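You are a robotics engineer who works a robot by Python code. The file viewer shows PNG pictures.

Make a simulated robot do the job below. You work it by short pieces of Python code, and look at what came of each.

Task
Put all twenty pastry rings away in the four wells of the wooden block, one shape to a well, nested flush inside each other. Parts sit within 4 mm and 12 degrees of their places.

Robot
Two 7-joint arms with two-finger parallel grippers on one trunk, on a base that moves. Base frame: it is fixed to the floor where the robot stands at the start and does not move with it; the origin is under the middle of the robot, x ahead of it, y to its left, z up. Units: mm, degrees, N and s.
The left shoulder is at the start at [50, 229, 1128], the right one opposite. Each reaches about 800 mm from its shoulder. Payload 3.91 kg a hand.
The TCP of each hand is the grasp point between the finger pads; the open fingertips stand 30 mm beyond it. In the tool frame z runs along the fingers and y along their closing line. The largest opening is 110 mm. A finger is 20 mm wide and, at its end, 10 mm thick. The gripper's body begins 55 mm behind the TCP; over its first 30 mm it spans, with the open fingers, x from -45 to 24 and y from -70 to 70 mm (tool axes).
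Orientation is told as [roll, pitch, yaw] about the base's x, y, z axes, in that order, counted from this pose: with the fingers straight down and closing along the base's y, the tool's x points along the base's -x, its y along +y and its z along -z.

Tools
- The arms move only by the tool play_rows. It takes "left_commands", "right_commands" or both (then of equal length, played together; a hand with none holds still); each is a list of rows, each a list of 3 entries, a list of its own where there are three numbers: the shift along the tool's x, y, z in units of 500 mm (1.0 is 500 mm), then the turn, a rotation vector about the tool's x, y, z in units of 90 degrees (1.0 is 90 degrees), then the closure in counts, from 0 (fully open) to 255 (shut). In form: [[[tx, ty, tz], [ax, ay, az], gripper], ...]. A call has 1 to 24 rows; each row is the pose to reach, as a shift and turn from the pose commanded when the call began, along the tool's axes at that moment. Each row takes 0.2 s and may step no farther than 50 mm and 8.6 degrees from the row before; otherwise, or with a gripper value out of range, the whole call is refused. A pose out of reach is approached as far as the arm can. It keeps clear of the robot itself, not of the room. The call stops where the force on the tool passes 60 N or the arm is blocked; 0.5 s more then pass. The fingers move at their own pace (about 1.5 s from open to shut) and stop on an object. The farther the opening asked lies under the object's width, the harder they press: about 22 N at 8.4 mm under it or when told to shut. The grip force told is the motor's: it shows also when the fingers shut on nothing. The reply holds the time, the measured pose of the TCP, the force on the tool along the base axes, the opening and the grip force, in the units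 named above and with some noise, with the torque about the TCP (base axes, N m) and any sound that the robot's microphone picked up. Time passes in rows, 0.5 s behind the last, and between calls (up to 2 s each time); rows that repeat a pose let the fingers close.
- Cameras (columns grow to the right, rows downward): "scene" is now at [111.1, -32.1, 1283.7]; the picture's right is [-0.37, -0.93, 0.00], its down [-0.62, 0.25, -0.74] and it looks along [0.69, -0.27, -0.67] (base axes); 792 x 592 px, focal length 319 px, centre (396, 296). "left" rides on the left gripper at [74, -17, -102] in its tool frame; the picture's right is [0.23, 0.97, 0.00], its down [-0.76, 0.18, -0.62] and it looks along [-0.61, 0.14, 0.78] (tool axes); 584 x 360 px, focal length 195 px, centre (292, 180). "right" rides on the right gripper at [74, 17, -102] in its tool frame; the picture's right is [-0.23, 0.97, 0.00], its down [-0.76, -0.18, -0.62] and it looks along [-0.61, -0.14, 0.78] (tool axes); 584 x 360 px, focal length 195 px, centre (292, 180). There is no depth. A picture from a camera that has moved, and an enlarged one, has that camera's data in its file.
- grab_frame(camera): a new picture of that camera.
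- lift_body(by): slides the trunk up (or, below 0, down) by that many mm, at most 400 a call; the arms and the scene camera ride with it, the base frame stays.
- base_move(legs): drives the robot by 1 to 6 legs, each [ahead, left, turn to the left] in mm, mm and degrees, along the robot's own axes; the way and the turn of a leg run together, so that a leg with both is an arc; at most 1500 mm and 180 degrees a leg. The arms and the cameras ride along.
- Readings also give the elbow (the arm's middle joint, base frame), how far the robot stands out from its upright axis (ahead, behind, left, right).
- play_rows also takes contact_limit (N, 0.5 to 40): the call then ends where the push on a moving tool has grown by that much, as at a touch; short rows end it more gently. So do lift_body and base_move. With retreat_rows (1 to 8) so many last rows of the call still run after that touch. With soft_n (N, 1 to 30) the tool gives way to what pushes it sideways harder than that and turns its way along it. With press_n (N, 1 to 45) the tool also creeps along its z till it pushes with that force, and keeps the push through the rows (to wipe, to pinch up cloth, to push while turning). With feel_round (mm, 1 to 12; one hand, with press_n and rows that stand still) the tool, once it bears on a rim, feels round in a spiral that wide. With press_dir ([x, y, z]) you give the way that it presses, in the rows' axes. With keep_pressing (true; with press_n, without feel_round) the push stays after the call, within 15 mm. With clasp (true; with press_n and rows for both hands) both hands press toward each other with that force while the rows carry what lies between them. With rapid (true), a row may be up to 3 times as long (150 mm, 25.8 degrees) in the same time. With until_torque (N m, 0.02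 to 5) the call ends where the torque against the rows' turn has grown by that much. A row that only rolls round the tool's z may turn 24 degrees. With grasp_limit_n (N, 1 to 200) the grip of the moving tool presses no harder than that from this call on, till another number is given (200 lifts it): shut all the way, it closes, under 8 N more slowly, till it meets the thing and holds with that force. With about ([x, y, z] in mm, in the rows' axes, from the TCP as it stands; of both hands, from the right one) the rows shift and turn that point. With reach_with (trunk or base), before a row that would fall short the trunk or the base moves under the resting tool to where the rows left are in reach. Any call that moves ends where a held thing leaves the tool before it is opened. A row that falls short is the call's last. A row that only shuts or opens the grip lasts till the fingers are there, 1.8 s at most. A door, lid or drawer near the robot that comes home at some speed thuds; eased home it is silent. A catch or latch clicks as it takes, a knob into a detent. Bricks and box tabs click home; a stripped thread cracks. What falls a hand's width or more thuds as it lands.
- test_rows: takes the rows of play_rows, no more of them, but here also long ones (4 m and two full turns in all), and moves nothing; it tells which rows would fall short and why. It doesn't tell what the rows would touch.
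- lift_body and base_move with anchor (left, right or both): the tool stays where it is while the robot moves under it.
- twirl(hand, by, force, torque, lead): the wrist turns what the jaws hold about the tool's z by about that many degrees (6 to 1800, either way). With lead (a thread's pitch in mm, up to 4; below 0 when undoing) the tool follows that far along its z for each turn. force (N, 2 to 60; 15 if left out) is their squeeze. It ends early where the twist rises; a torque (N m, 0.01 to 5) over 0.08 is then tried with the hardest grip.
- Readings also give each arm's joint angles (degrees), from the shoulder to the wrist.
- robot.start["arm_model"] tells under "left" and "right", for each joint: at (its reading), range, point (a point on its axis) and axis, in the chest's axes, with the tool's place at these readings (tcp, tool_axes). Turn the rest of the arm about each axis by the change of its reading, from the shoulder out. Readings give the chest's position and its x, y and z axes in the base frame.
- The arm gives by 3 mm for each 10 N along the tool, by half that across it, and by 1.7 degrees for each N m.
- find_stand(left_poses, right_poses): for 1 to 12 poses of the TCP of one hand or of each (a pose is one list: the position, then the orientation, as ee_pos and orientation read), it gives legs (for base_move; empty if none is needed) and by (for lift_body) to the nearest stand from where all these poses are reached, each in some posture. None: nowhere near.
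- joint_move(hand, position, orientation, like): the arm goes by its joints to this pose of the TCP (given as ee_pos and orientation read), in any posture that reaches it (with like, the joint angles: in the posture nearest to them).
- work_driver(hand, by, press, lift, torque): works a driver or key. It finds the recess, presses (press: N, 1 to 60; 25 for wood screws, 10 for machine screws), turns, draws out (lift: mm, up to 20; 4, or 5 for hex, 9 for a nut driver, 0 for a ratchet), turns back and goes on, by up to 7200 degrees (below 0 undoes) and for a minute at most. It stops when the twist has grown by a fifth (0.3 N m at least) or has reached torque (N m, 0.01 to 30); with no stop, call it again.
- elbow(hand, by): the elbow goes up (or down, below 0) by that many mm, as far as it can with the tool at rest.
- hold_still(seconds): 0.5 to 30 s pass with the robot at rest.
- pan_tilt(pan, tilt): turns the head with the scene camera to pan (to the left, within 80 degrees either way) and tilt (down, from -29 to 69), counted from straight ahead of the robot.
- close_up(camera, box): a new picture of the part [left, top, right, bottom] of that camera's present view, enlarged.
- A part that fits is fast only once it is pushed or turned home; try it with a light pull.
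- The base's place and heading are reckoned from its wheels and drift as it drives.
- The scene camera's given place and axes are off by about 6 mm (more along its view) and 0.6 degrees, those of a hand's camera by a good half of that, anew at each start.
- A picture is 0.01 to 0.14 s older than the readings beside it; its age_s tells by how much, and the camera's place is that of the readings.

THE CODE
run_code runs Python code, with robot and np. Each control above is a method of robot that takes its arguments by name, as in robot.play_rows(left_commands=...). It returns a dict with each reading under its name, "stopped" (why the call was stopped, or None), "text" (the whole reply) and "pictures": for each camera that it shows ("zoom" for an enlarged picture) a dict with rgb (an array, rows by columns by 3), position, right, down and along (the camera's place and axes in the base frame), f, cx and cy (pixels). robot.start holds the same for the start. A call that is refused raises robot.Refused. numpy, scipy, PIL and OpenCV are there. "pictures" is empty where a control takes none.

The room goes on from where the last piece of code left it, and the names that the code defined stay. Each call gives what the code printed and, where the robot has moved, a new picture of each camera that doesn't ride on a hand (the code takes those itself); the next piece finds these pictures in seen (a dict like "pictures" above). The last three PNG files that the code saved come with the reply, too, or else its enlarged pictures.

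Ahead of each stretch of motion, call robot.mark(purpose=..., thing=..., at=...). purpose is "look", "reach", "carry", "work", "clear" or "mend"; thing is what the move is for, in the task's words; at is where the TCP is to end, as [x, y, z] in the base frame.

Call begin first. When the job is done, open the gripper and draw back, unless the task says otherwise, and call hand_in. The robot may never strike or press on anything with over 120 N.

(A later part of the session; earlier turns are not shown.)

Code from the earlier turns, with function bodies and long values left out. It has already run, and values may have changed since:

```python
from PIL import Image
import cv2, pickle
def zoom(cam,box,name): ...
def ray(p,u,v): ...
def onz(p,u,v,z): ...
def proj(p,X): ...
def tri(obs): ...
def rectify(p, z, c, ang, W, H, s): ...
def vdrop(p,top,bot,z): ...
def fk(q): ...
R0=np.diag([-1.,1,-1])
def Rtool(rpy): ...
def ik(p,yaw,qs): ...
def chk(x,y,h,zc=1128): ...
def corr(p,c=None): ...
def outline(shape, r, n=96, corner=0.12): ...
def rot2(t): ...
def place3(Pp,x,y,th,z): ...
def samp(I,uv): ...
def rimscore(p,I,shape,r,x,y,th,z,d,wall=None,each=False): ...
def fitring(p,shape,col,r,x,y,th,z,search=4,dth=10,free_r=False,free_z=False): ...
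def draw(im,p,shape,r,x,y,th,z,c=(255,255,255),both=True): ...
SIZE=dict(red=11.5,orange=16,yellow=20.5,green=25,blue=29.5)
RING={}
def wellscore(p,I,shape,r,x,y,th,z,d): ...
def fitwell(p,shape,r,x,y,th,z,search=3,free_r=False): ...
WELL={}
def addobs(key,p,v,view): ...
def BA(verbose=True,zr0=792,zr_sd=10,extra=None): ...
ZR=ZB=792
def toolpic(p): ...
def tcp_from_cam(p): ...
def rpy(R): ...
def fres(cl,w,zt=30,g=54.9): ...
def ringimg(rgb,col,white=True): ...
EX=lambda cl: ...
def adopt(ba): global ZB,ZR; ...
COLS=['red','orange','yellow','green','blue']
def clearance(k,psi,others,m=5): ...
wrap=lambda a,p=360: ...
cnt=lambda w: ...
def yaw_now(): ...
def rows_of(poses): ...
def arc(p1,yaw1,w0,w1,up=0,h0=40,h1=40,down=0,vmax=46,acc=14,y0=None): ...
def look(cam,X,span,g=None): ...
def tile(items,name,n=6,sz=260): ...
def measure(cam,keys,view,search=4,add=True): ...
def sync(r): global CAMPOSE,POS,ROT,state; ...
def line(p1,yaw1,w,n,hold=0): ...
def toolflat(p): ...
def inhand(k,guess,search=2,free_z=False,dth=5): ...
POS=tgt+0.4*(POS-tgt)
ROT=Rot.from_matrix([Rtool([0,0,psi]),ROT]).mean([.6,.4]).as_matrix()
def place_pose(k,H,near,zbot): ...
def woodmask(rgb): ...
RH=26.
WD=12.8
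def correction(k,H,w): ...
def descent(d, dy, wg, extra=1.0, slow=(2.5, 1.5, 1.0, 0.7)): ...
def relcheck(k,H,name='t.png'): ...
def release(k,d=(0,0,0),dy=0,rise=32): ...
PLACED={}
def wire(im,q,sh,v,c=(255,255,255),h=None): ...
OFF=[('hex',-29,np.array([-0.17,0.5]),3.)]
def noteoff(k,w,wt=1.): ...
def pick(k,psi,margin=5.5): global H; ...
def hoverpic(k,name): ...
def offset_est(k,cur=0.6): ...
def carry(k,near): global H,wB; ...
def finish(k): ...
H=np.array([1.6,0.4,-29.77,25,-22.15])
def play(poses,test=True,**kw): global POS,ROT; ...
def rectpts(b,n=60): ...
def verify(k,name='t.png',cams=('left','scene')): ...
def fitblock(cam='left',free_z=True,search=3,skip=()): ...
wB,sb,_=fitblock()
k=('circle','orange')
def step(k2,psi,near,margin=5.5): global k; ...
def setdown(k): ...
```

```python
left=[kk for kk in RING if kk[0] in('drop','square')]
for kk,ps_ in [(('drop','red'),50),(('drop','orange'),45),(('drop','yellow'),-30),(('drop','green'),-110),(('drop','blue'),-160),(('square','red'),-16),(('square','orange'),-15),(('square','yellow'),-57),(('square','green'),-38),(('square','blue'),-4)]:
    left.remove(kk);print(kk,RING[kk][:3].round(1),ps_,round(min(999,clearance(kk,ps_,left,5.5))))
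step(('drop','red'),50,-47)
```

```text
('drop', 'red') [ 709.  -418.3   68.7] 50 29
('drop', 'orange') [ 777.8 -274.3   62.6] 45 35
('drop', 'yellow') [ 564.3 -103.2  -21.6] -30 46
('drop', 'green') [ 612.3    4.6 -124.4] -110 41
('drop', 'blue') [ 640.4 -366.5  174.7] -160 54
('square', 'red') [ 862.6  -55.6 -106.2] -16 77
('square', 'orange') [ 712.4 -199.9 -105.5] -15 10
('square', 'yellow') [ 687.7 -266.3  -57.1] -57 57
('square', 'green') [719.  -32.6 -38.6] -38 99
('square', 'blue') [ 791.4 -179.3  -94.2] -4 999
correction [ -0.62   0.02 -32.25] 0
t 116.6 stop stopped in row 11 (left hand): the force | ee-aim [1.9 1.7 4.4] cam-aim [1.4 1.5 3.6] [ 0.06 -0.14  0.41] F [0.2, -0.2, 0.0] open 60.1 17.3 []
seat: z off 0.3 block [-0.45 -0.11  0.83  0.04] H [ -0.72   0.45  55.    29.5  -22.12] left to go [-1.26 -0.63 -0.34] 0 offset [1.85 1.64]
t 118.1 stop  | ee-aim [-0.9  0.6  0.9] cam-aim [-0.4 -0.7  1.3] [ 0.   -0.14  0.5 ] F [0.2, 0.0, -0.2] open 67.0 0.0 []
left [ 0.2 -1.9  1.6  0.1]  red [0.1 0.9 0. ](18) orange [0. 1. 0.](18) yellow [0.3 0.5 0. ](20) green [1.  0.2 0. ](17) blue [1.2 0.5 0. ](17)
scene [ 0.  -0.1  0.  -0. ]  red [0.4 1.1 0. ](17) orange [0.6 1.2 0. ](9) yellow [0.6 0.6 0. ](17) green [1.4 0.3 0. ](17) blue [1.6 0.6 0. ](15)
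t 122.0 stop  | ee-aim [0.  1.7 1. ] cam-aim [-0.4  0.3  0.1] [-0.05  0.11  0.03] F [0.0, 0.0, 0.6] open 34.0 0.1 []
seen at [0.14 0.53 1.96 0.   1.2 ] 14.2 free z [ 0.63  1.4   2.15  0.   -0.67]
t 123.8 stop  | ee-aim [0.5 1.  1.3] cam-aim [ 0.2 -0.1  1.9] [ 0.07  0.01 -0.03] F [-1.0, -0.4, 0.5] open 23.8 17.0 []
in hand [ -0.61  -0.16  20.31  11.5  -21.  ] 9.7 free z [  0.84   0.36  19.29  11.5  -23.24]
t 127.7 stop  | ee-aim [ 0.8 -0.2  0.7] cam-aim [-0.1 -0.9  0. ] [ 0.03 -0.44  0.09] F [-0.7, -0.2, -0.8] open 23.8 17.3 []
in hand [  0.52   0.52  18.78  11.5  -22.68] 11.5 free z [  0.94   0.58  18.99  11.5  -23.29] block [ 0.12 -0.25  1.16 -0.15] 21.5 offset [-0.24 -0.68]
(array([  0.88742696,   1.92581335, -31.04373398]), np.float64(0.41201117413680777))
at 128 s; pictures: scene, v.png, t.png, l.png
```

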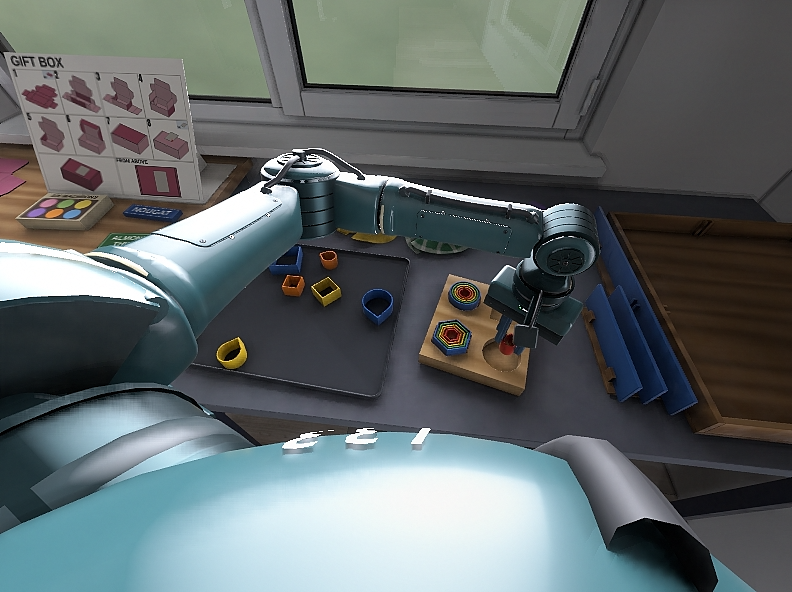

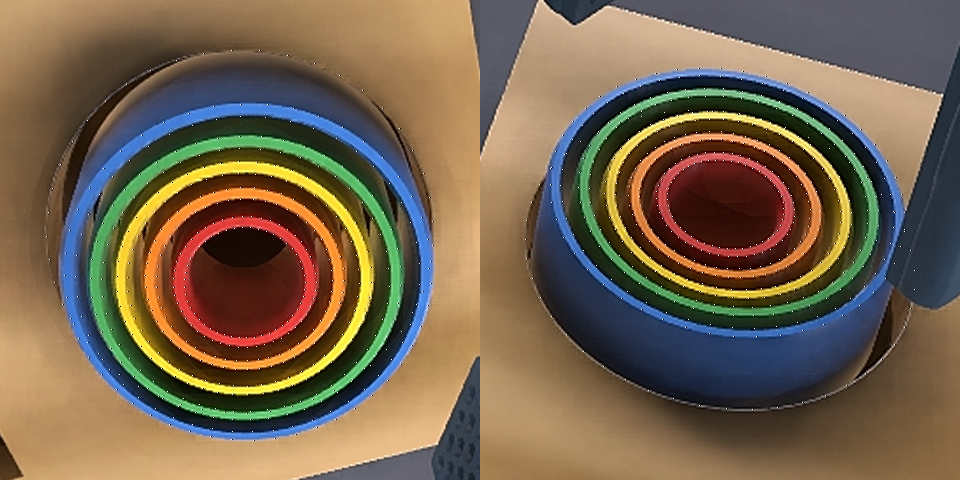

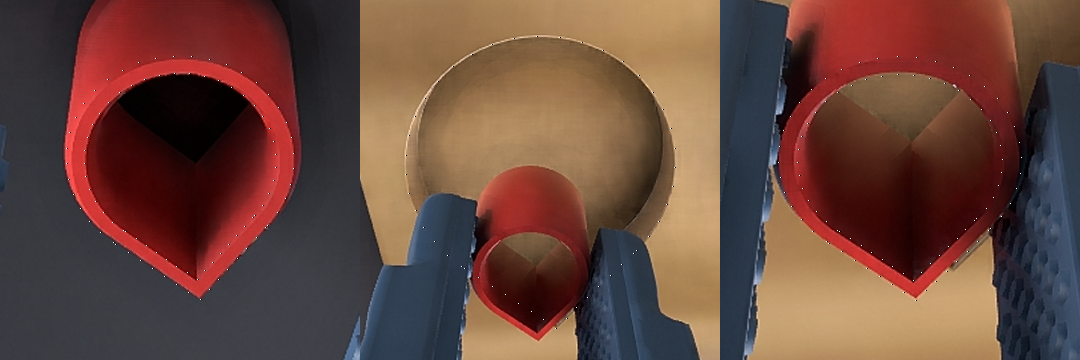

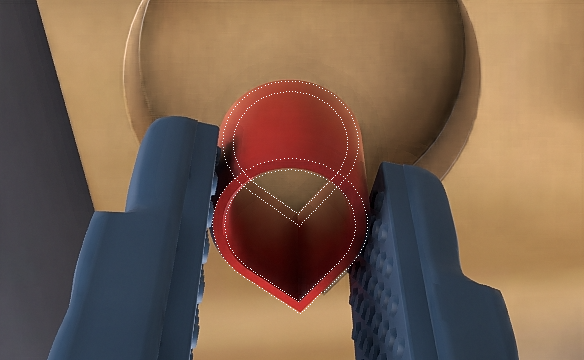

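```python
step(('drop','orange'),45,-47)
```

```text
correction [  0.55   1.45 -31.04] 0.41
t 130.8 stop stopped in row 12 (left hand): the force | ee-aim [ 0.5 -0.5  4. ] cam-aim [ 0.4 -1.1  2.2] [ 0.34 -0.08  0.29] F [-0.7, -0.2, 0.4] open 23.8 16.9 []
seat: z off -0.4 block [ 0.17 -0.81  1.61 -0.12] H [  0.75   0.53  18.75  11.5  -22.98] left to go [-0.09 -0.13  0.88] -0.02 offset [ 0.2  -0.25]
t 132.3 stop  | ee-aim [ 2.5 -0.9  0.4] cam-aim [1.1 0.4 1.9] [ 0.5  -0.16  0.28] F [0.0, 0.4, 0.3] open 31.3 0.1 []
left [ 0.1  0.2  2.8 -0.1]  red [-0.3  0.5  0.3](16)
scene [ 0.1 -0.2  0.   0. ]  red [-0.3  0.6  0.1](14)
t 135.9 stop  | ee-aim [ 2.2 -1.6  1.3] cam-aim [ 1.  -0.1  0.6] [-0.2  -0.21  0.24] F [0.3, -0.4, -1.1] open 43.4 0.0 []
seen at [1.75 0.42 0.95 0.   1.2 ] 13.5 free z [ 2.46  1.52  1.06  0.   -1.25]
t 137.6 stop  | ee-aim [-0.3  0.2  1. ] cam-aim [-1.1 -1.1  0.7] [-0.17 -0.2   0.16] F [0.5, 0.0, -0.3] open 32.9 17.7 []
in hand [  1.48   0.17  18.    16.   -21.  ] 10.5 free z [  1.81   0.28  17.94  16.   -21.53]
t 141.3 stop  | ee-aim [1.1 0.2 0.6] cam-aim [-0.8 -0.6  0.4] [0.11 0.05 0.32] F [0.3, -0.6, -0.1] open 32.9 17.3 []
in hand [  1.88   0.36  18.2   16.   -21.4 ] 13.0 free z [  1.69   0.35  18.04  16.   -21.15] block [-0.6  -0.38  1.66 -0.07] 21.5 offset [-0.17 -0.19]
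(array([  0.92086461,   0.25886857, -31.33750798]), np.float64(-0.5496326134293099))
at 141 s; pictures: scene, v.png, t.png, l.png
```

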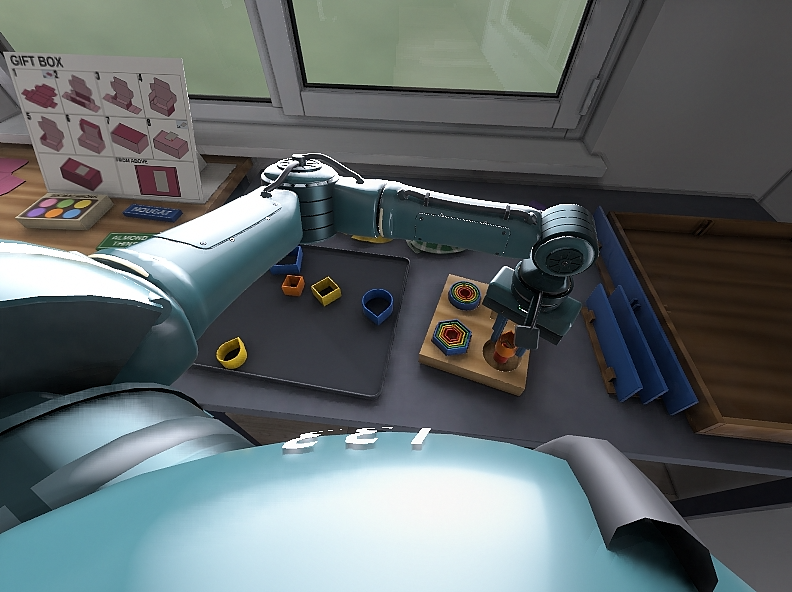

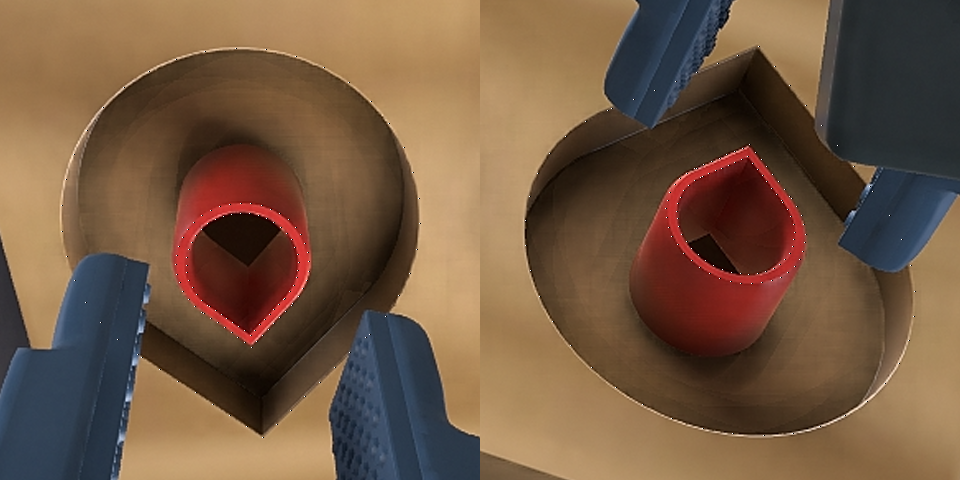

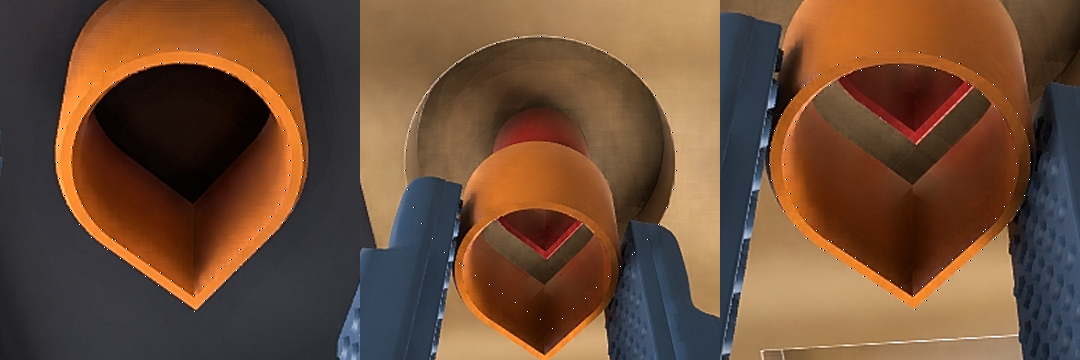

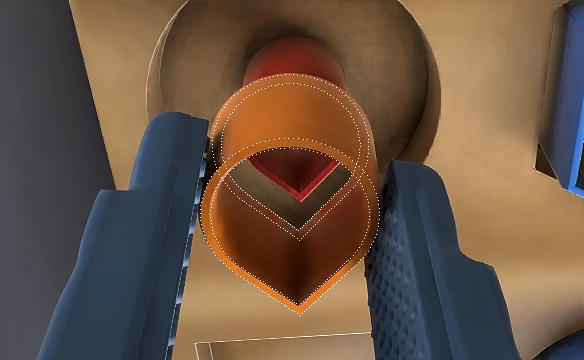

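```python
step(('drop','yellow'),-35,-42)
```

```text
correction [  0.64   0.51 -31.34] -0.47
t 144.1 stop stopped in row 12 (left hand): the force | ee-aim [ 2.7 -0.3  3. ] cam-aim [-0.8 -1.5  2.9] [0.09 0.08 0.21] F [-0.3, -0.2, 0.8] open 32.9 17.4 []
seat: z off -0.1 block [-0.79 -1.1   2.12 -0.16] H [  1.72   0.35  18.03  16.   -21.27] left to go [ 0.18 -0.08  0.56] 0.03 offset [ 0.01 -0.4 ]
t 145.5 stop  | ee-aim [1.9 0.6 0.4] cam-aim [ 1.6 -0.1  0.8] [0.12 0.02 0.29] F [-0.2, 0.4, -0.3] open 40.7 0.0 []
left [ 0.4  0.1  2.9 -0.1]  red [-0.3  0.6  0.1](17) orange [-0.5  0.4 -0.4](17)
scene [-0.  -0.1  0.   0. ]  red [-0.3  0.6  0.2](15) orange [-0.5  0.5 -0.6](16)
t 148.6 stop  | ee-aim [-2.   0.8 -0.2] cam-aim [-1.6  1.1 -0. ] [-0.09  0.05 -0.15] F [-0.5, 0.9, 0.1] open 52.4 0.1 []
seen at [1.86 1.34 0.15 0.   1.2 ] 15.0 free z [ 2.89  0.95 -0.09  0.   -0.82]
t 150.3 stop  | ee-aim [-1.5 -0.6  1.5] cam-aim [-3.5 -1.6  0. ] [-0.03  0.09  0.29] F [-0.2, 0.2, 0.3] open 41.7 15.9 []
in hand [ -0.91   0.14  13.16  20.5  -21.  ] 15.5 free z [ -0.5    0.22  13.04  20.5  -21.65]
t 153.7 stop  | ee-aim [ 1.3 -1.8 -1.6] cam-aim [ 0.3 -1.8 -0.9] [ 0.4  -0.07  0.07] F [-0.4, 0.2, -0.7] open 41.5 17.4 []
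in hand [ -0.61   0.34  12.52  20.5  -21.49] 15.0 free z [ -0.45   0.43  12.4   20.5  -21.74] block [ 0.26 -0.26  0.8  -0.09] 21.5 offset [ 0.06 -1.57]
(array([ -0.15083049,   0.79737994, -30.7030183 ]), np.float64(0.4547672385631927))
at 154 s; pictures: scene, v.png, t.png, l.png
```

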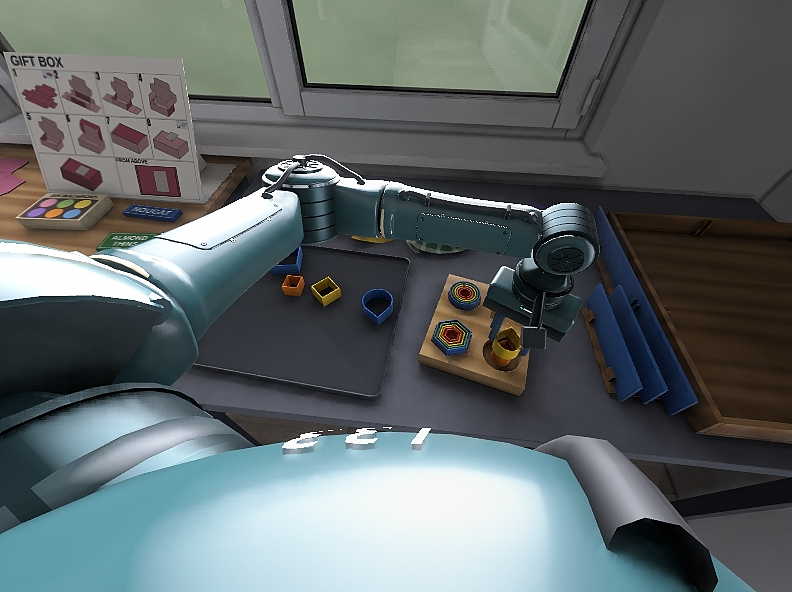

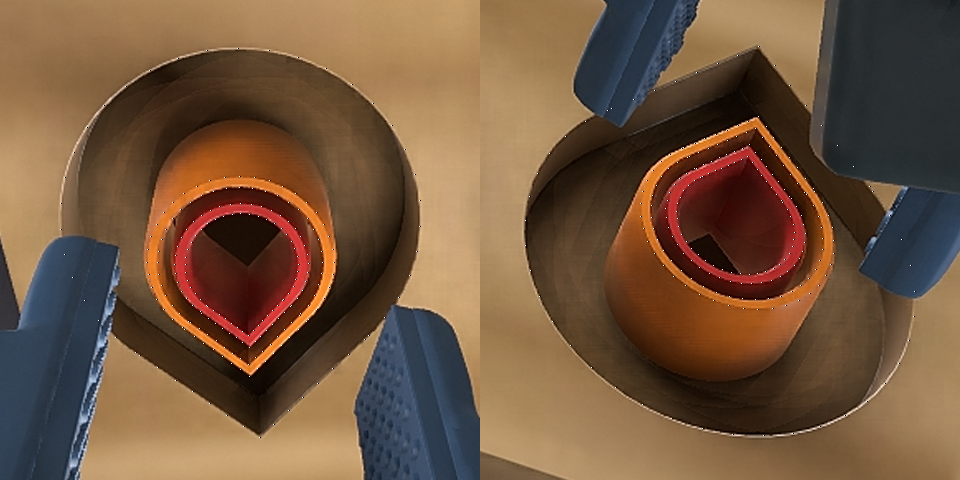

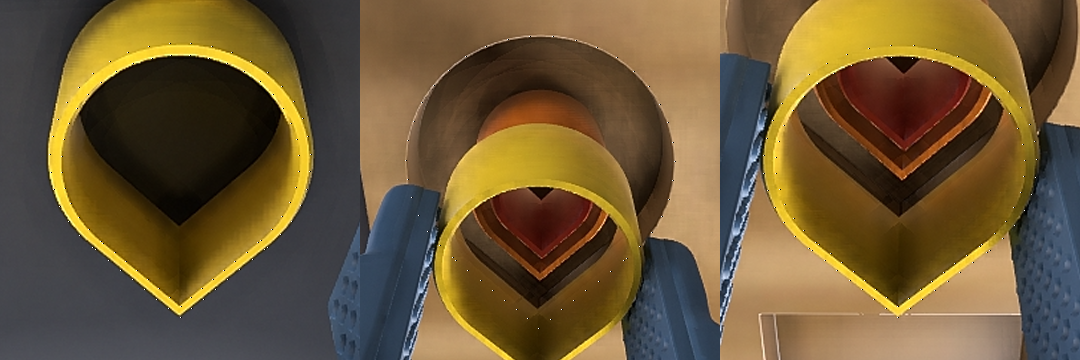

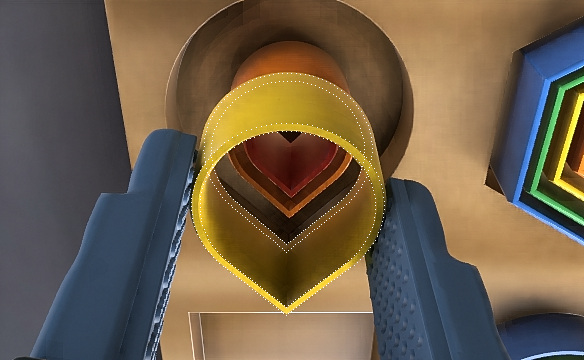

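```python
step(('drop','green'),-120,-25)
```

```text
correction [ -0.41   0.55 -30.7 ] 0.27
t 156.5 stop stopped in row 12 (left hand): the force | ee-aim [ 0.2 -2.3  2.1] cam-aim [-0.9 -0.7  3.4] [ 0.21 -0.1   0.26] F [1.1, -0.2, 0.2] open 41.5 17.8 []
seat: z off 1.7 block [-0.14 -0.26  2.47 -0.11] H [ -0.53   0.33  12.6   20.5  -21.62] left to go [ 1.12 -0.73 -0.02] -0.16 offset [-0.72 -0.49]
t 157.9 stop  | ee-aim [ 1.6 -1.1  1.3] cam-aim [ 0.2 -1.   1.1] [ 0.33 -0.24  0.33] F [-0.9, 0.9, 0.3] open 49.4 0.1 []
left [ 0.5 -0.1  3.4 -0.1]  red [-0.3  0.6 -0. ](18) orange [-0.5  0.5 -0.4](18) yellow [-1.1  0.5  0.1](19)
scene [ 0.  -0.1  0.   0. ]  red [-0.3  0.6  0.2](15) orange [-0.6  0.5 -0.9](16) yellow [-1.2  0.6  0.4](17)
t 161.8 stop  | ee-aim [-2.5  0.3  2.8] cam-aim [-3.5  0.9  2.2] [0.19 0.34 0.4 ] F [-0.3, -0.1, -0.4] open 60.6 0.0 []
seen at [-0.64  0.7  -0.6   0.    1.2 ] 10.1 free z [-0.75 -0.19 -0.88  0.   -0.58]
t 163.4 stop  | ee-aim [-1.7  0.1  2.1] cam-aim [-2.2  0.1  1.5] [0.16 0.32 0.03] F [0.4, 0.4, -0.2] open 51.8 18.0 []
in hand [  1.76   0.51  -4.74  25.   -21.  ] 10.2 free z [  1.4    0.44  -4.77  25.   -20.44]
t 167.1 stop  | ee-aim [ 1.1 -2.8  1.9] cam-aim [-0.2 -3.1  2.1] [ 0.16  0.06 -0.04] F [-0.3, 0.3, -0.3] open 51.7 17.8 []
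in hand [  1.59   0.35  -4.81  25.   -20.58] 13.7 free z [  1.73   0.38  -4.73  25.   -20.82] block [-0.8  -1.96 -0.54  0.27] 15.3 offset [ 0.57 -1.1 ]
(array([ -0.33222188,   0.26546576, -35.01797709]), np.float64(0.31235531259994787))
at 167 s; pictures: scene, v.png, t.png, l.png
```

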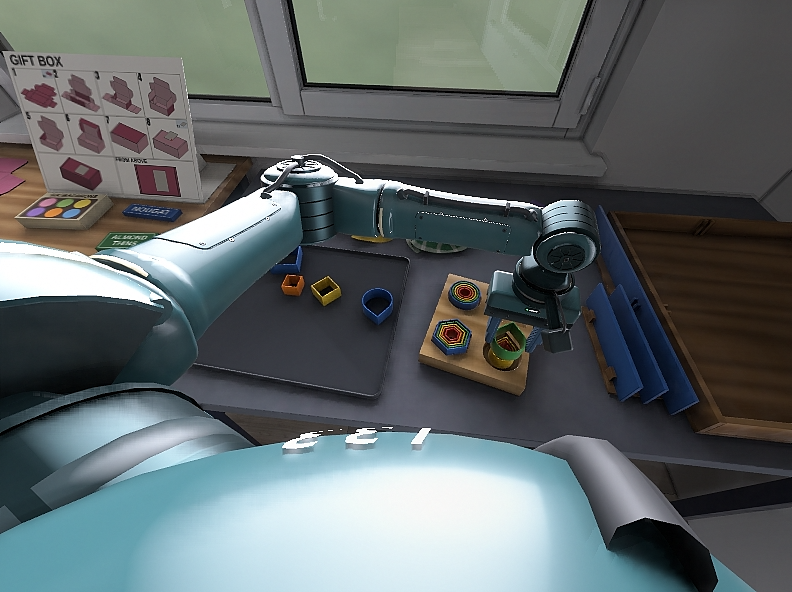

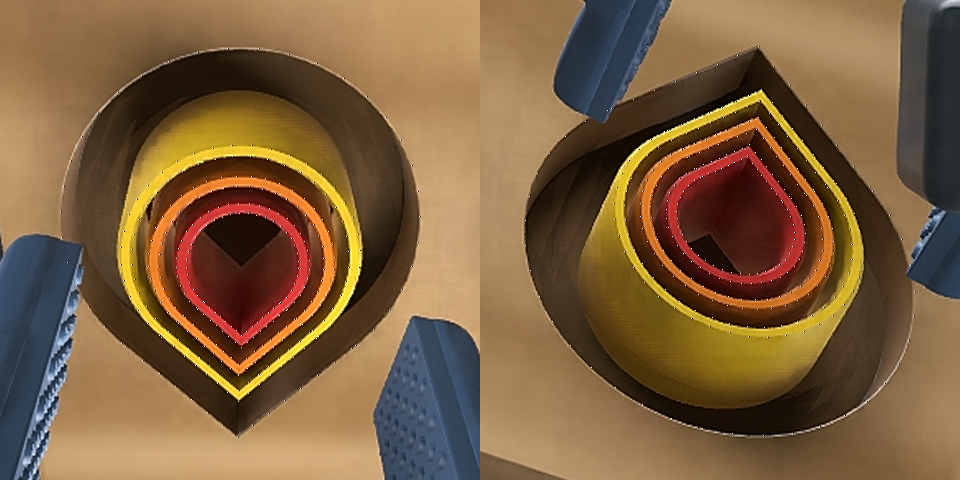

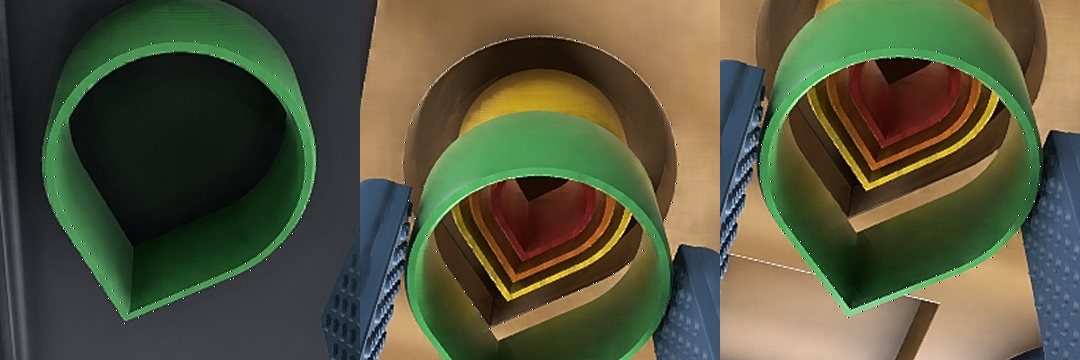

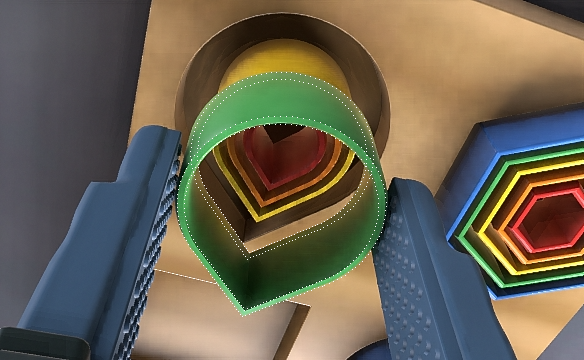

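```python
def crosscheck(k):
    W=WELL[k[0]];a,Ra=CAMPOSE;rc=a+Ra@R0@H[[0,1,4]]-wB[:3];th=rpy(Ra)[2]+H[2]-wB[3]
    ws=fitblock('scene',free_z=False,search=1)[0]
    zp=look('scene',rc-[0,0,15],110);v,s=fitring(corr(zp),k[0],k[1],SIZE[k[1]],rc[0],rc[1],th,rc[2],search=2,dth=0)
    print('held ring - well: hand cam',(rc[:2]-W[:2]).round(2),'scene',(v[:2]-ws[:2]-W[:2]).round(2),round(s,1),'ws',ws.round(2))
    zt=ZB+wB[2]-WD+RH;zp=look('left',[W[0],W[1],zt],80)
    for c in COLS[:COLS.index(k[1])]:
        e=PLACED[(k[0],c)];x,y=W[:2]+wB[:2]+e[:2]
        u,s=fitring(corr(zp),k[0],c,SIZE[c],x,y,W[2]+e[2],zt,search=2,dth=0);print(c,'seen - expected',(u[:2]-[x,y]).round(2),round(s,1))
w2,sb,_=fitblock(search=4);print(w2.round(2),sb)
crosscheck(k)
```

```text
[-0.79 -1.97 -0.6   0.26] {'square': 2.5, 'drop': 4.1, 'e2': 0.9, 'e3': 1.5, 'e4': 0.9, 'e6': 0.8, 'r0': 0.3, 'r1': 2.1, 'r2': 1.5}
held ring - well: hand cam [ 0.33 -0.27] scene [-0.09 -0.24] 11.5 ws [ 0.11 -0.03  0.    0.05]
red seen - expected [0.03 0.18] 6.1
orange seen - expected [0.15 0.11] 6.9
yellow seen - expected [0.27 0.15] 7.9
at 167 s; pictures: 1149_zoom.png, 1151_zoom.png, 1153_zoom.png
```

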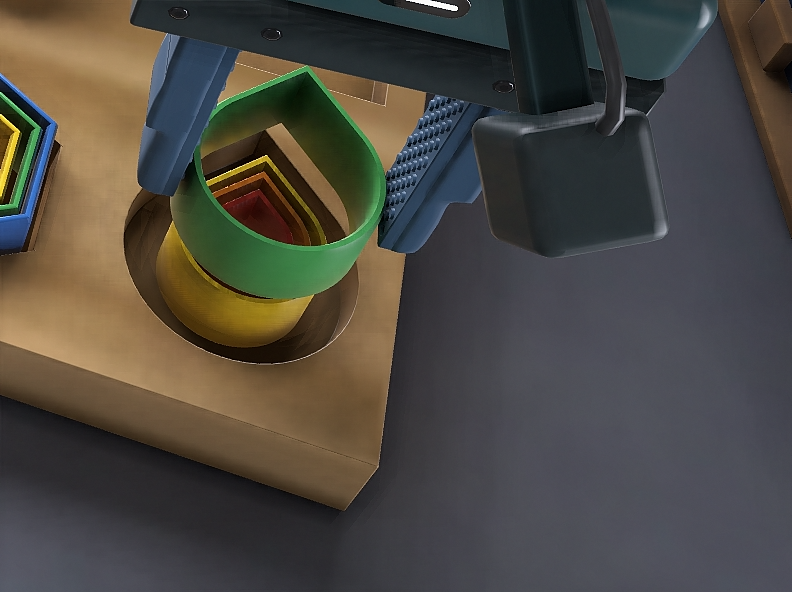

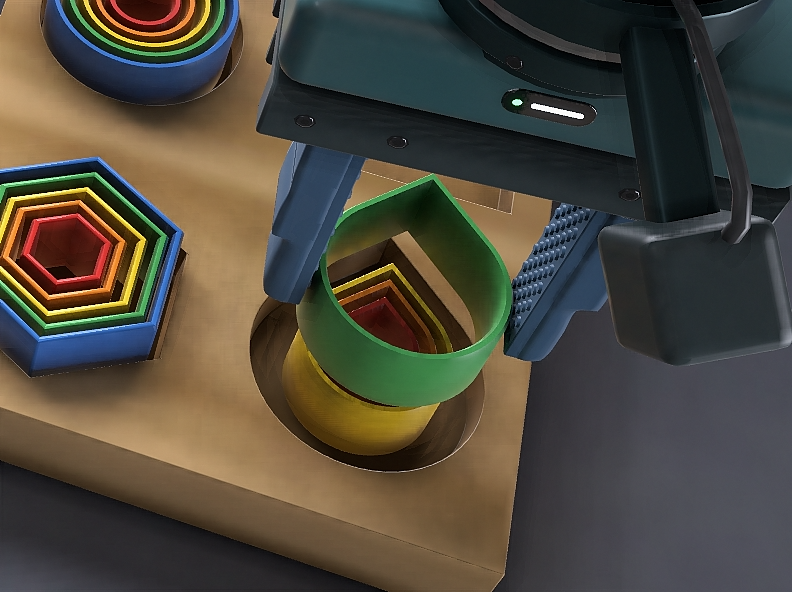

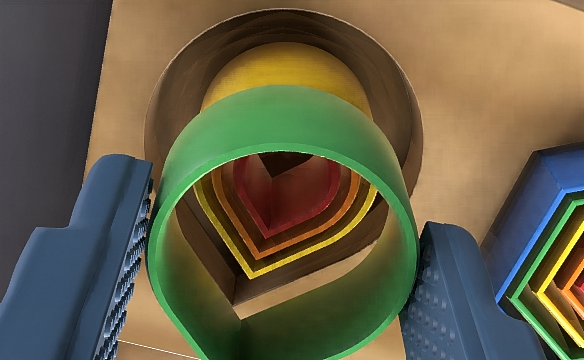

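```python
_arc=arc
def arc(*a,**kw):
    for vm,ac in((46,14),(48,18),(49,24),(49.4,32),(49.4,45)):
        ps=_arc(*a,vmax=vm,acc=ac,**kw)
        if len(ps)<=24: return ps
    raise RuntimeError('too long %d'%len(ps))
step(('drop','blue'),-162,-5)
```

```text
correction [ -0.59   0.36 -35.02] 0.41
t 169.6 stop stopped in row 10 (left hand): the force | ee-aim [ 1.8 -0.6  6.7] cam-aim [ 0.4 -0.1  7.2] [0.25 0.07 0.02] F [0.2, 0.7, -0.2] open 51.7 18.1 []
seat: z off 2.5 block [ 0.17  1.06  1.76 -0.09] H [  1.65   0.29  -4.83  25.   -20.7 ] left to go [ 0.59  0.02 -0.23] -0.46 offset [ 0.26 -1.2 ]
t 171.0 stop  | ee-aim [1.4 1.1 0.8] cam-aim [1.5 0.7 0.3] [ 0.15 -0.07  0.03] F [-0.3, 0.3, 0.4] open 57.5 0.0 []
left [ 0.9  0.3  2.2 -0. ]  red [-0.2  0.9 -0.5](18) orange [-0.4  0.7 -0.8](18) yellow [-1.   0.6  0.3](20) green [-0.5  0.2  0.2](16)
scene [-0.  -0.   0.  -0.1]  red [-0.2  0.6  0.2](16) orange [-0.4  0.5 -0.7](17) yellow [-1.   0.3  0.5](19) green [-0.4 -0.1  0.7](15)
t 175.5 stop  | ee-aim [-0.5  0.2  3.2] cam-aim [-0.8 -0.5  1.1] [ 0.19  0.18 -0.06] F [0.1, -0.4, 0.6] open 69.8 0.1 []
seen at [-1.39 -0.45 -1.02  0.    1.2 ] 11.6 free z [-2.07 -0.95 -0.69  0.   -0.58]
t 177.2 stop  | ee-aim [-0.7  1.4  2.1] cam-aim [-0.8  1.1  1.8] [ 0.14  0.08 -0.1 ] F [-0.4, 0.4, 0.7] open 60.7 17.8 []
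in hand [  0.97   0.49 336.44  29.5  -21.  ] 11.4 free z [  1.23   0.52 336.75  29.5  -21.38]
t 182.3 stop  | ee-aim [ 2.3 -0.4  0.8] cam-aim [ 0.7 -0.3  0.3] [ 0.23 -0.1   0.1 ] F [-0.6, -0.3, -0.7] open 60.7 17.8 []
in hand [  1.39   0.22 336.69  29.5  -21.28] 14.2 free z [  1.59   0.29 336.6   29.5  -21.66] block [-0.56  0.11  0.72  0.28] 10.5 offset [ 1.25 -0.42]
(array([ -1.32030916,  -0.50448934, -31.90366722]), np.float64(0.20870106309558878))
at 182 s; pictures: scene, v.png, t.png, l.png
```

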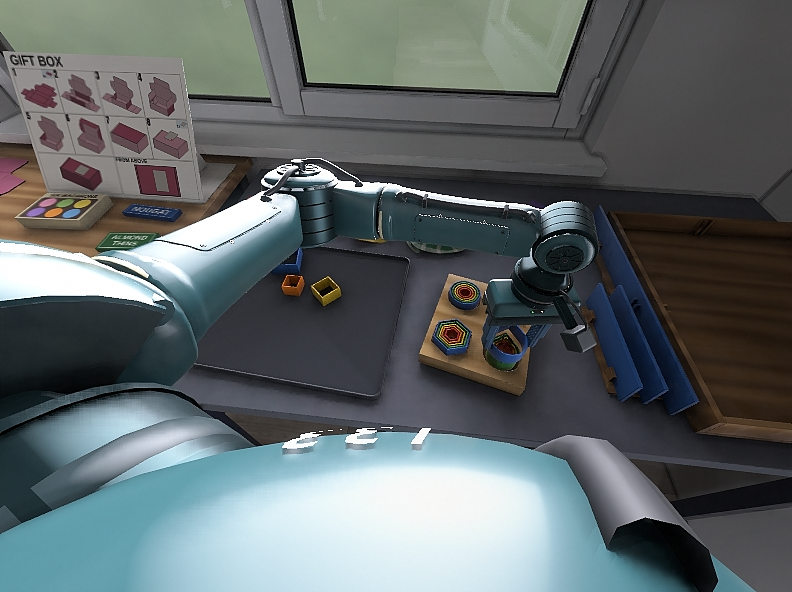

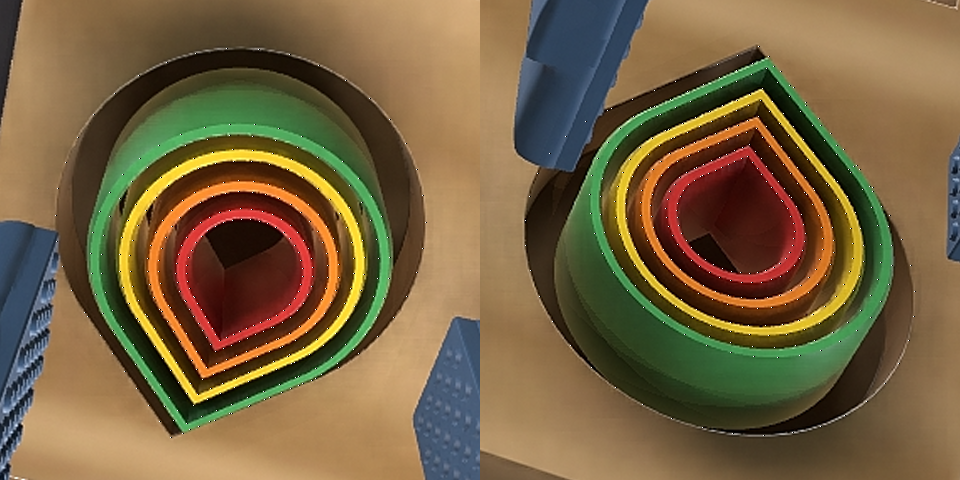

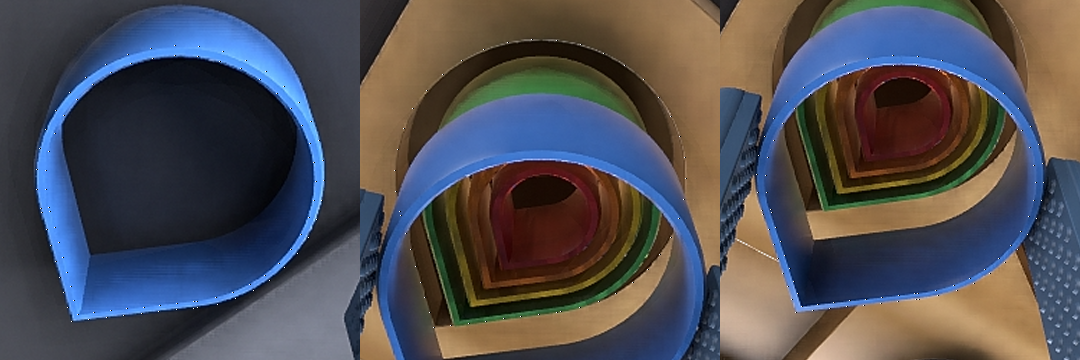

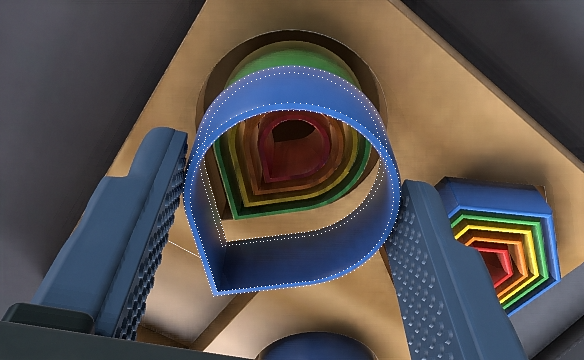

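```python
crosscheck(k);Image.fromarray(hoverpic(k,'')).resize((292,180)).save('l.png')
```

```text
held ring - well: hand cam [1.32 0.5 ] scene [0.82 0.24] 6.7 ws [ 0.15 -0.21  0.    0.06]
red seen - expected [-0.09  0.26] 6.4
orange seen - expected [0.08 0.05] 4.2
yellow seen - expected [-0.1   0.18] 7.0
green seen - expected [-0.19  0.3 ] 7.3
at 182 s; pictures: l.png
```

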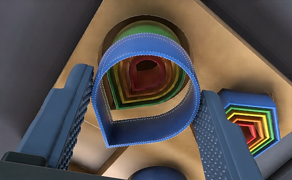

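```python
step(('square','red'),RING[('square','red')][2]+90,-29)
```

```text
correction [ -1.13  -0.27 -31.9 ] 0.37
t 185.3 stop stopped in row 12 (left hand): the force | ee-aim [ 1.8 -0.3  4.9] cam-aim [ 1.7 -0.   4.6] [ 0.22 -0.25  0.2 ] F [0.0, 0.7, -0.8] open 60.7 18.2 []
seat: z off 1.7 block [-0.79  1.33  3.5  -0.8 ] H [  1.5    0.32 337.17  29.5  -21.47] left to go [-1.5   0.66  1.08] -1.88 offset [ 2.49 -1.37]
t 186.7 stop  | ee-aim [ 0.2 -0.5 -1.1] cam-aim [-1.7  0.4  0.3] [ 0.13 -0.16  0.17] F [0.5, -1.2, 0.7] open 66.8 0.0 []
left [-1.3  1.1  2.9  0.2]  red [-0.   1.6 -1.1](18) orange [-0.3  1.5 -0.9](18) yellow [-0.8  1.3 -0.1](21) green [-0.4  0.8 -0. ](18) blue [-0.5 -0.1  0.1](17)
scene [ 0.  -0.2  0.   0.1]  red [-0.2  0.7  0.1](16) orange [-0.5  0.6 -0.7](17) yellow [-1.   0.4  0.3](19) green [-0.7 -0.1  0.8](14) blue [-0.8 -1.1  0.9](13)
t 190.8 stop  | ee-aim [-0.5  2.9  2.6] cam-aim [-3.8  2.4  0.4] [-0.25  0.05  0.29] F [0.1, -0.7, 0.1] open 33.8 0.0 []
seen at [-2.21 -0.17 -0.12  0.    1.2 ] 12.0 free z [-2.47 -0.19  0.02  0.    1.69]
t 192.7 stop  | ee-aim [-2.6  1.6  0.9] cam-aim [-2.8  1.2  0.9] [ 0.   -0.    0.26] F [-0.2, 0.0, 0.1] open 23.1 14.6 []
in hand [  1.39   0.56 -89.73  11.5  -21.  ] 7.7 free z [  4.9    0.85 -89.2   11.5  -26.14]
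t 196.8 stop  | ee-aim [ 1.4 -0.4  1.7] cam-aim [1.3 0.7 0.6] [0.06 0.05 0.51] F [-0.9, 0.7, 0.3] open 23.1 15.3 []
in hand [  1.35   0.61 -89.39  11.5  -21.  ] 10.8 free z [  5.34   1.03 -89.08  11.5  -26.68] block [-0.66  1.82  1.08  0.03] 18.3 offset [ 1.93 -1.1 ]
Traceback (most recent call last):
  File "code42", line 1, in <module>
    step(('square','red'),RING[('square','red')][2]+90,-29)
    ~~~~^^^^^^^^^^^^^^^^^^^^^^^^^^^^^^^^^^^^^^^^^^^^^^^^^^^
  File "code32", line 5, in step
    it=pick(k,psi,margin);it+=carry(k,near);tile(it,'t.png',sz=360);Image.fromarray(hoverpic(k,'')).save('l.png')
                              ~~~~~^^^^^^^^
  File "code28", line 20, in carry
    assert np.linalg.norm(H2[:2]-H[:2])<1.5 and abs(Hz[4]-H2[4])<2.5,'slipped?'
           ^^^^^^^^^^^^^^^^^^^^^^^^^^^^^^^^^^^^^^^^^^^^^^^^^^^^^^^^^
AssertionError: slipped?
at 197 s; pictures: scene, v.png
```

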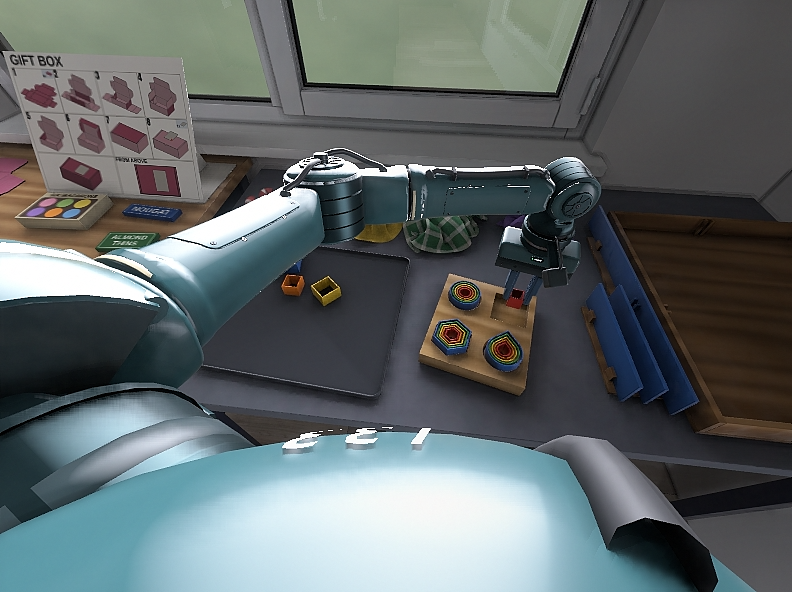

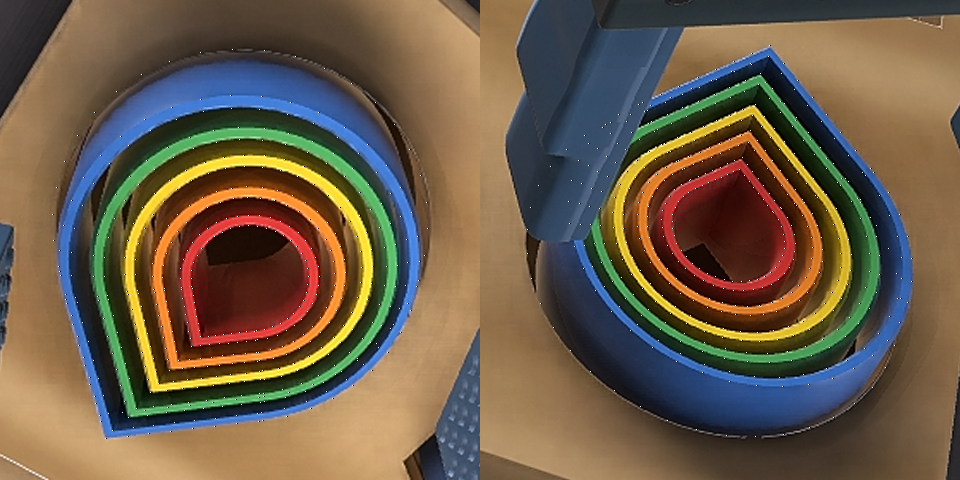

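```python
Ha=np.array([1.35,0.61,-89.4,11.5,-21.]);Hb=np.array([5.34,1.03,-89.08,11.5,-26.68])
zp=look('left',POS+ROT@R0@[1,0,-33],45);ims=[]
a,Ra=CAMPOSE;zs=look('scene',a+[0,0,-40],80);ims2=[]
for h in(Ha,Hb):
    im=zp['rgb'].copy();wire(im,toolflat(zp),'square',h);ims.append(im)
    rc=a+Ra@R0@h[[0,1,4]]-wB[:3];im=zs['rgb'].copy();wire(im,corr(zs),'square',np.array([rc[0],rc[1],rpy(Ra)[2]+h[2],11.5,rc[2]]));ims2.append(cv2.resize(im[180:420,250:542],(584,480),interpolation=cv2.INTER_CUBIC))
Image.fromarray(np.vstack([np.hstack(ims),np.hstack(ims2)])).save('l.png')
```

```text
at 197 s; pictures: l.png
```

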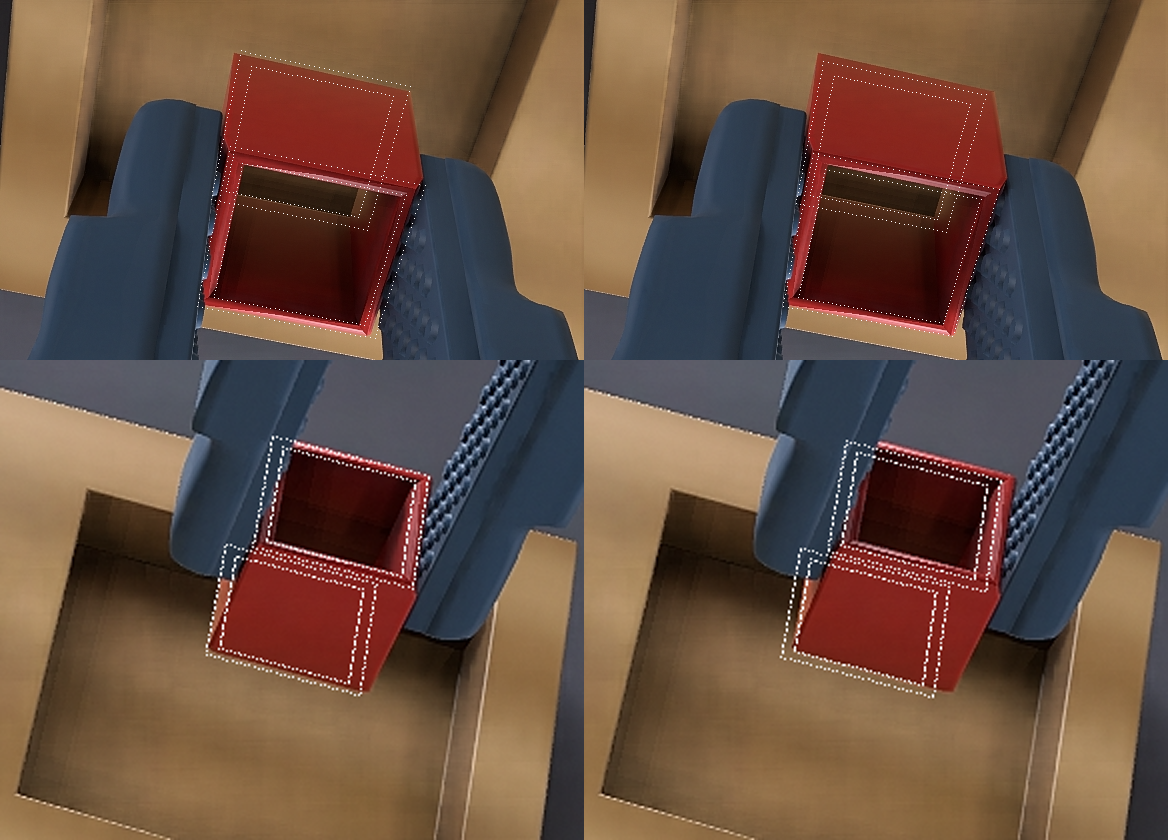

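```python
_inhand=inhand
def inhand(k,guess,search=2,free_z=False,dth=5):
    w,s,q=_inhand(k,guess,search=search,free_z=free_z and k[0]!='square',dth=dth)
    if k[0]=='square': w[1]=(w[1]+0.4)/2
    return w,s,q
H=np.array([1.55,0.4,-89.4,11.5,-21.2])
step(('square','orange'),RING[('square','orange')][2]+90,-29);crosscheck(k)
```

```text
correction [ -0.65   0.23 -31.77] -0.81
t 199.3 stop stopped in row 10 (left hand): the force | ee-aim [1.5 0.3 6.8] cam-aim [-0.1  0.5  6.4] [0.12 0.11 0.21] F [-0.5, 0.0, 0.7] open 23.1 14.8 []
seat: z off 3.2 block [-1.06  0.3   2.61  0.06] H [  1.53   0.52 -89.51  11.5  -21.2 ] left to go [ 0.75 -1.43 -1.69] 0.44 offset [0.95 0.24]
t 200.7 stop  | ee-aim [3.2 0.2 0.2] cam-aim [ 1.2 -0.8 -0.1] [-0.17  0.04  0.25] F [0.2, -0.3, -0.3] open 31.0 0.1 []
left [-0.6 -0.2  3.8 -0. ]  red [ 0.3  1.1 -0.7](16)
scene [ 0.  -0.3  0.   0.1]  red [ 0.3  0.6 -0.4](13)
t 203.6 stop  | ee-aim [-2.   3.6  1.6] cam-aim [-2.5  3.5  2.2] [-0.15  0.01  0.09] F [-0.9, -0.4, 0.3] open 43.4 0.3 []
seen at [ 0.99  1.11 -0.46  0.    1.2 ] 14.5 free z [ 1.27  1.09 -0.44  0.    0.72]
t 205.2 stop  | ee-aim [-1.   2.3 -0.8] cam-aim [-1.4  1.   0.9] [-0.04 -0.01  0.22] F [0.4, -0.1, -0.9] open 32.3 13.7 []
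in hand [  0.57   0.45 -90.21  16.   -21.  ] 10.8 free z [  0.57   0.47 -90.08  16.   -21.  ]
t 208.5 stop  | ee-aim [-0.1  0.9 -2.3] cam-aim [-1.3 -0.1 -1.4] [0.09 0.03 0.35] F [-0.1, -0.1, -0.1] open 32.2 15.0 []
in hand [  0.69   0.57 -89.88  16.   -21.  ] 11.8 free z [  0.7    0.57 -89.86  16.   -21.  ] block [-0.81 -0.19  2.5  -0.05] 18.4 offset [-0.47  0.12]
(array([  1.81078829,  -1.33581232, -28.60123343]), np.float64(-0.6362970392292766))
held ring - well: hand cam [-1.81  1.34] scene [-2.13 -0.24] 6.8 ws [-0.03 -0.29  0.    0.11]
red seen - expected [-0.    0.25] 6.2
at 208 s; pictures: scene, v.png, t.png, l.png
```

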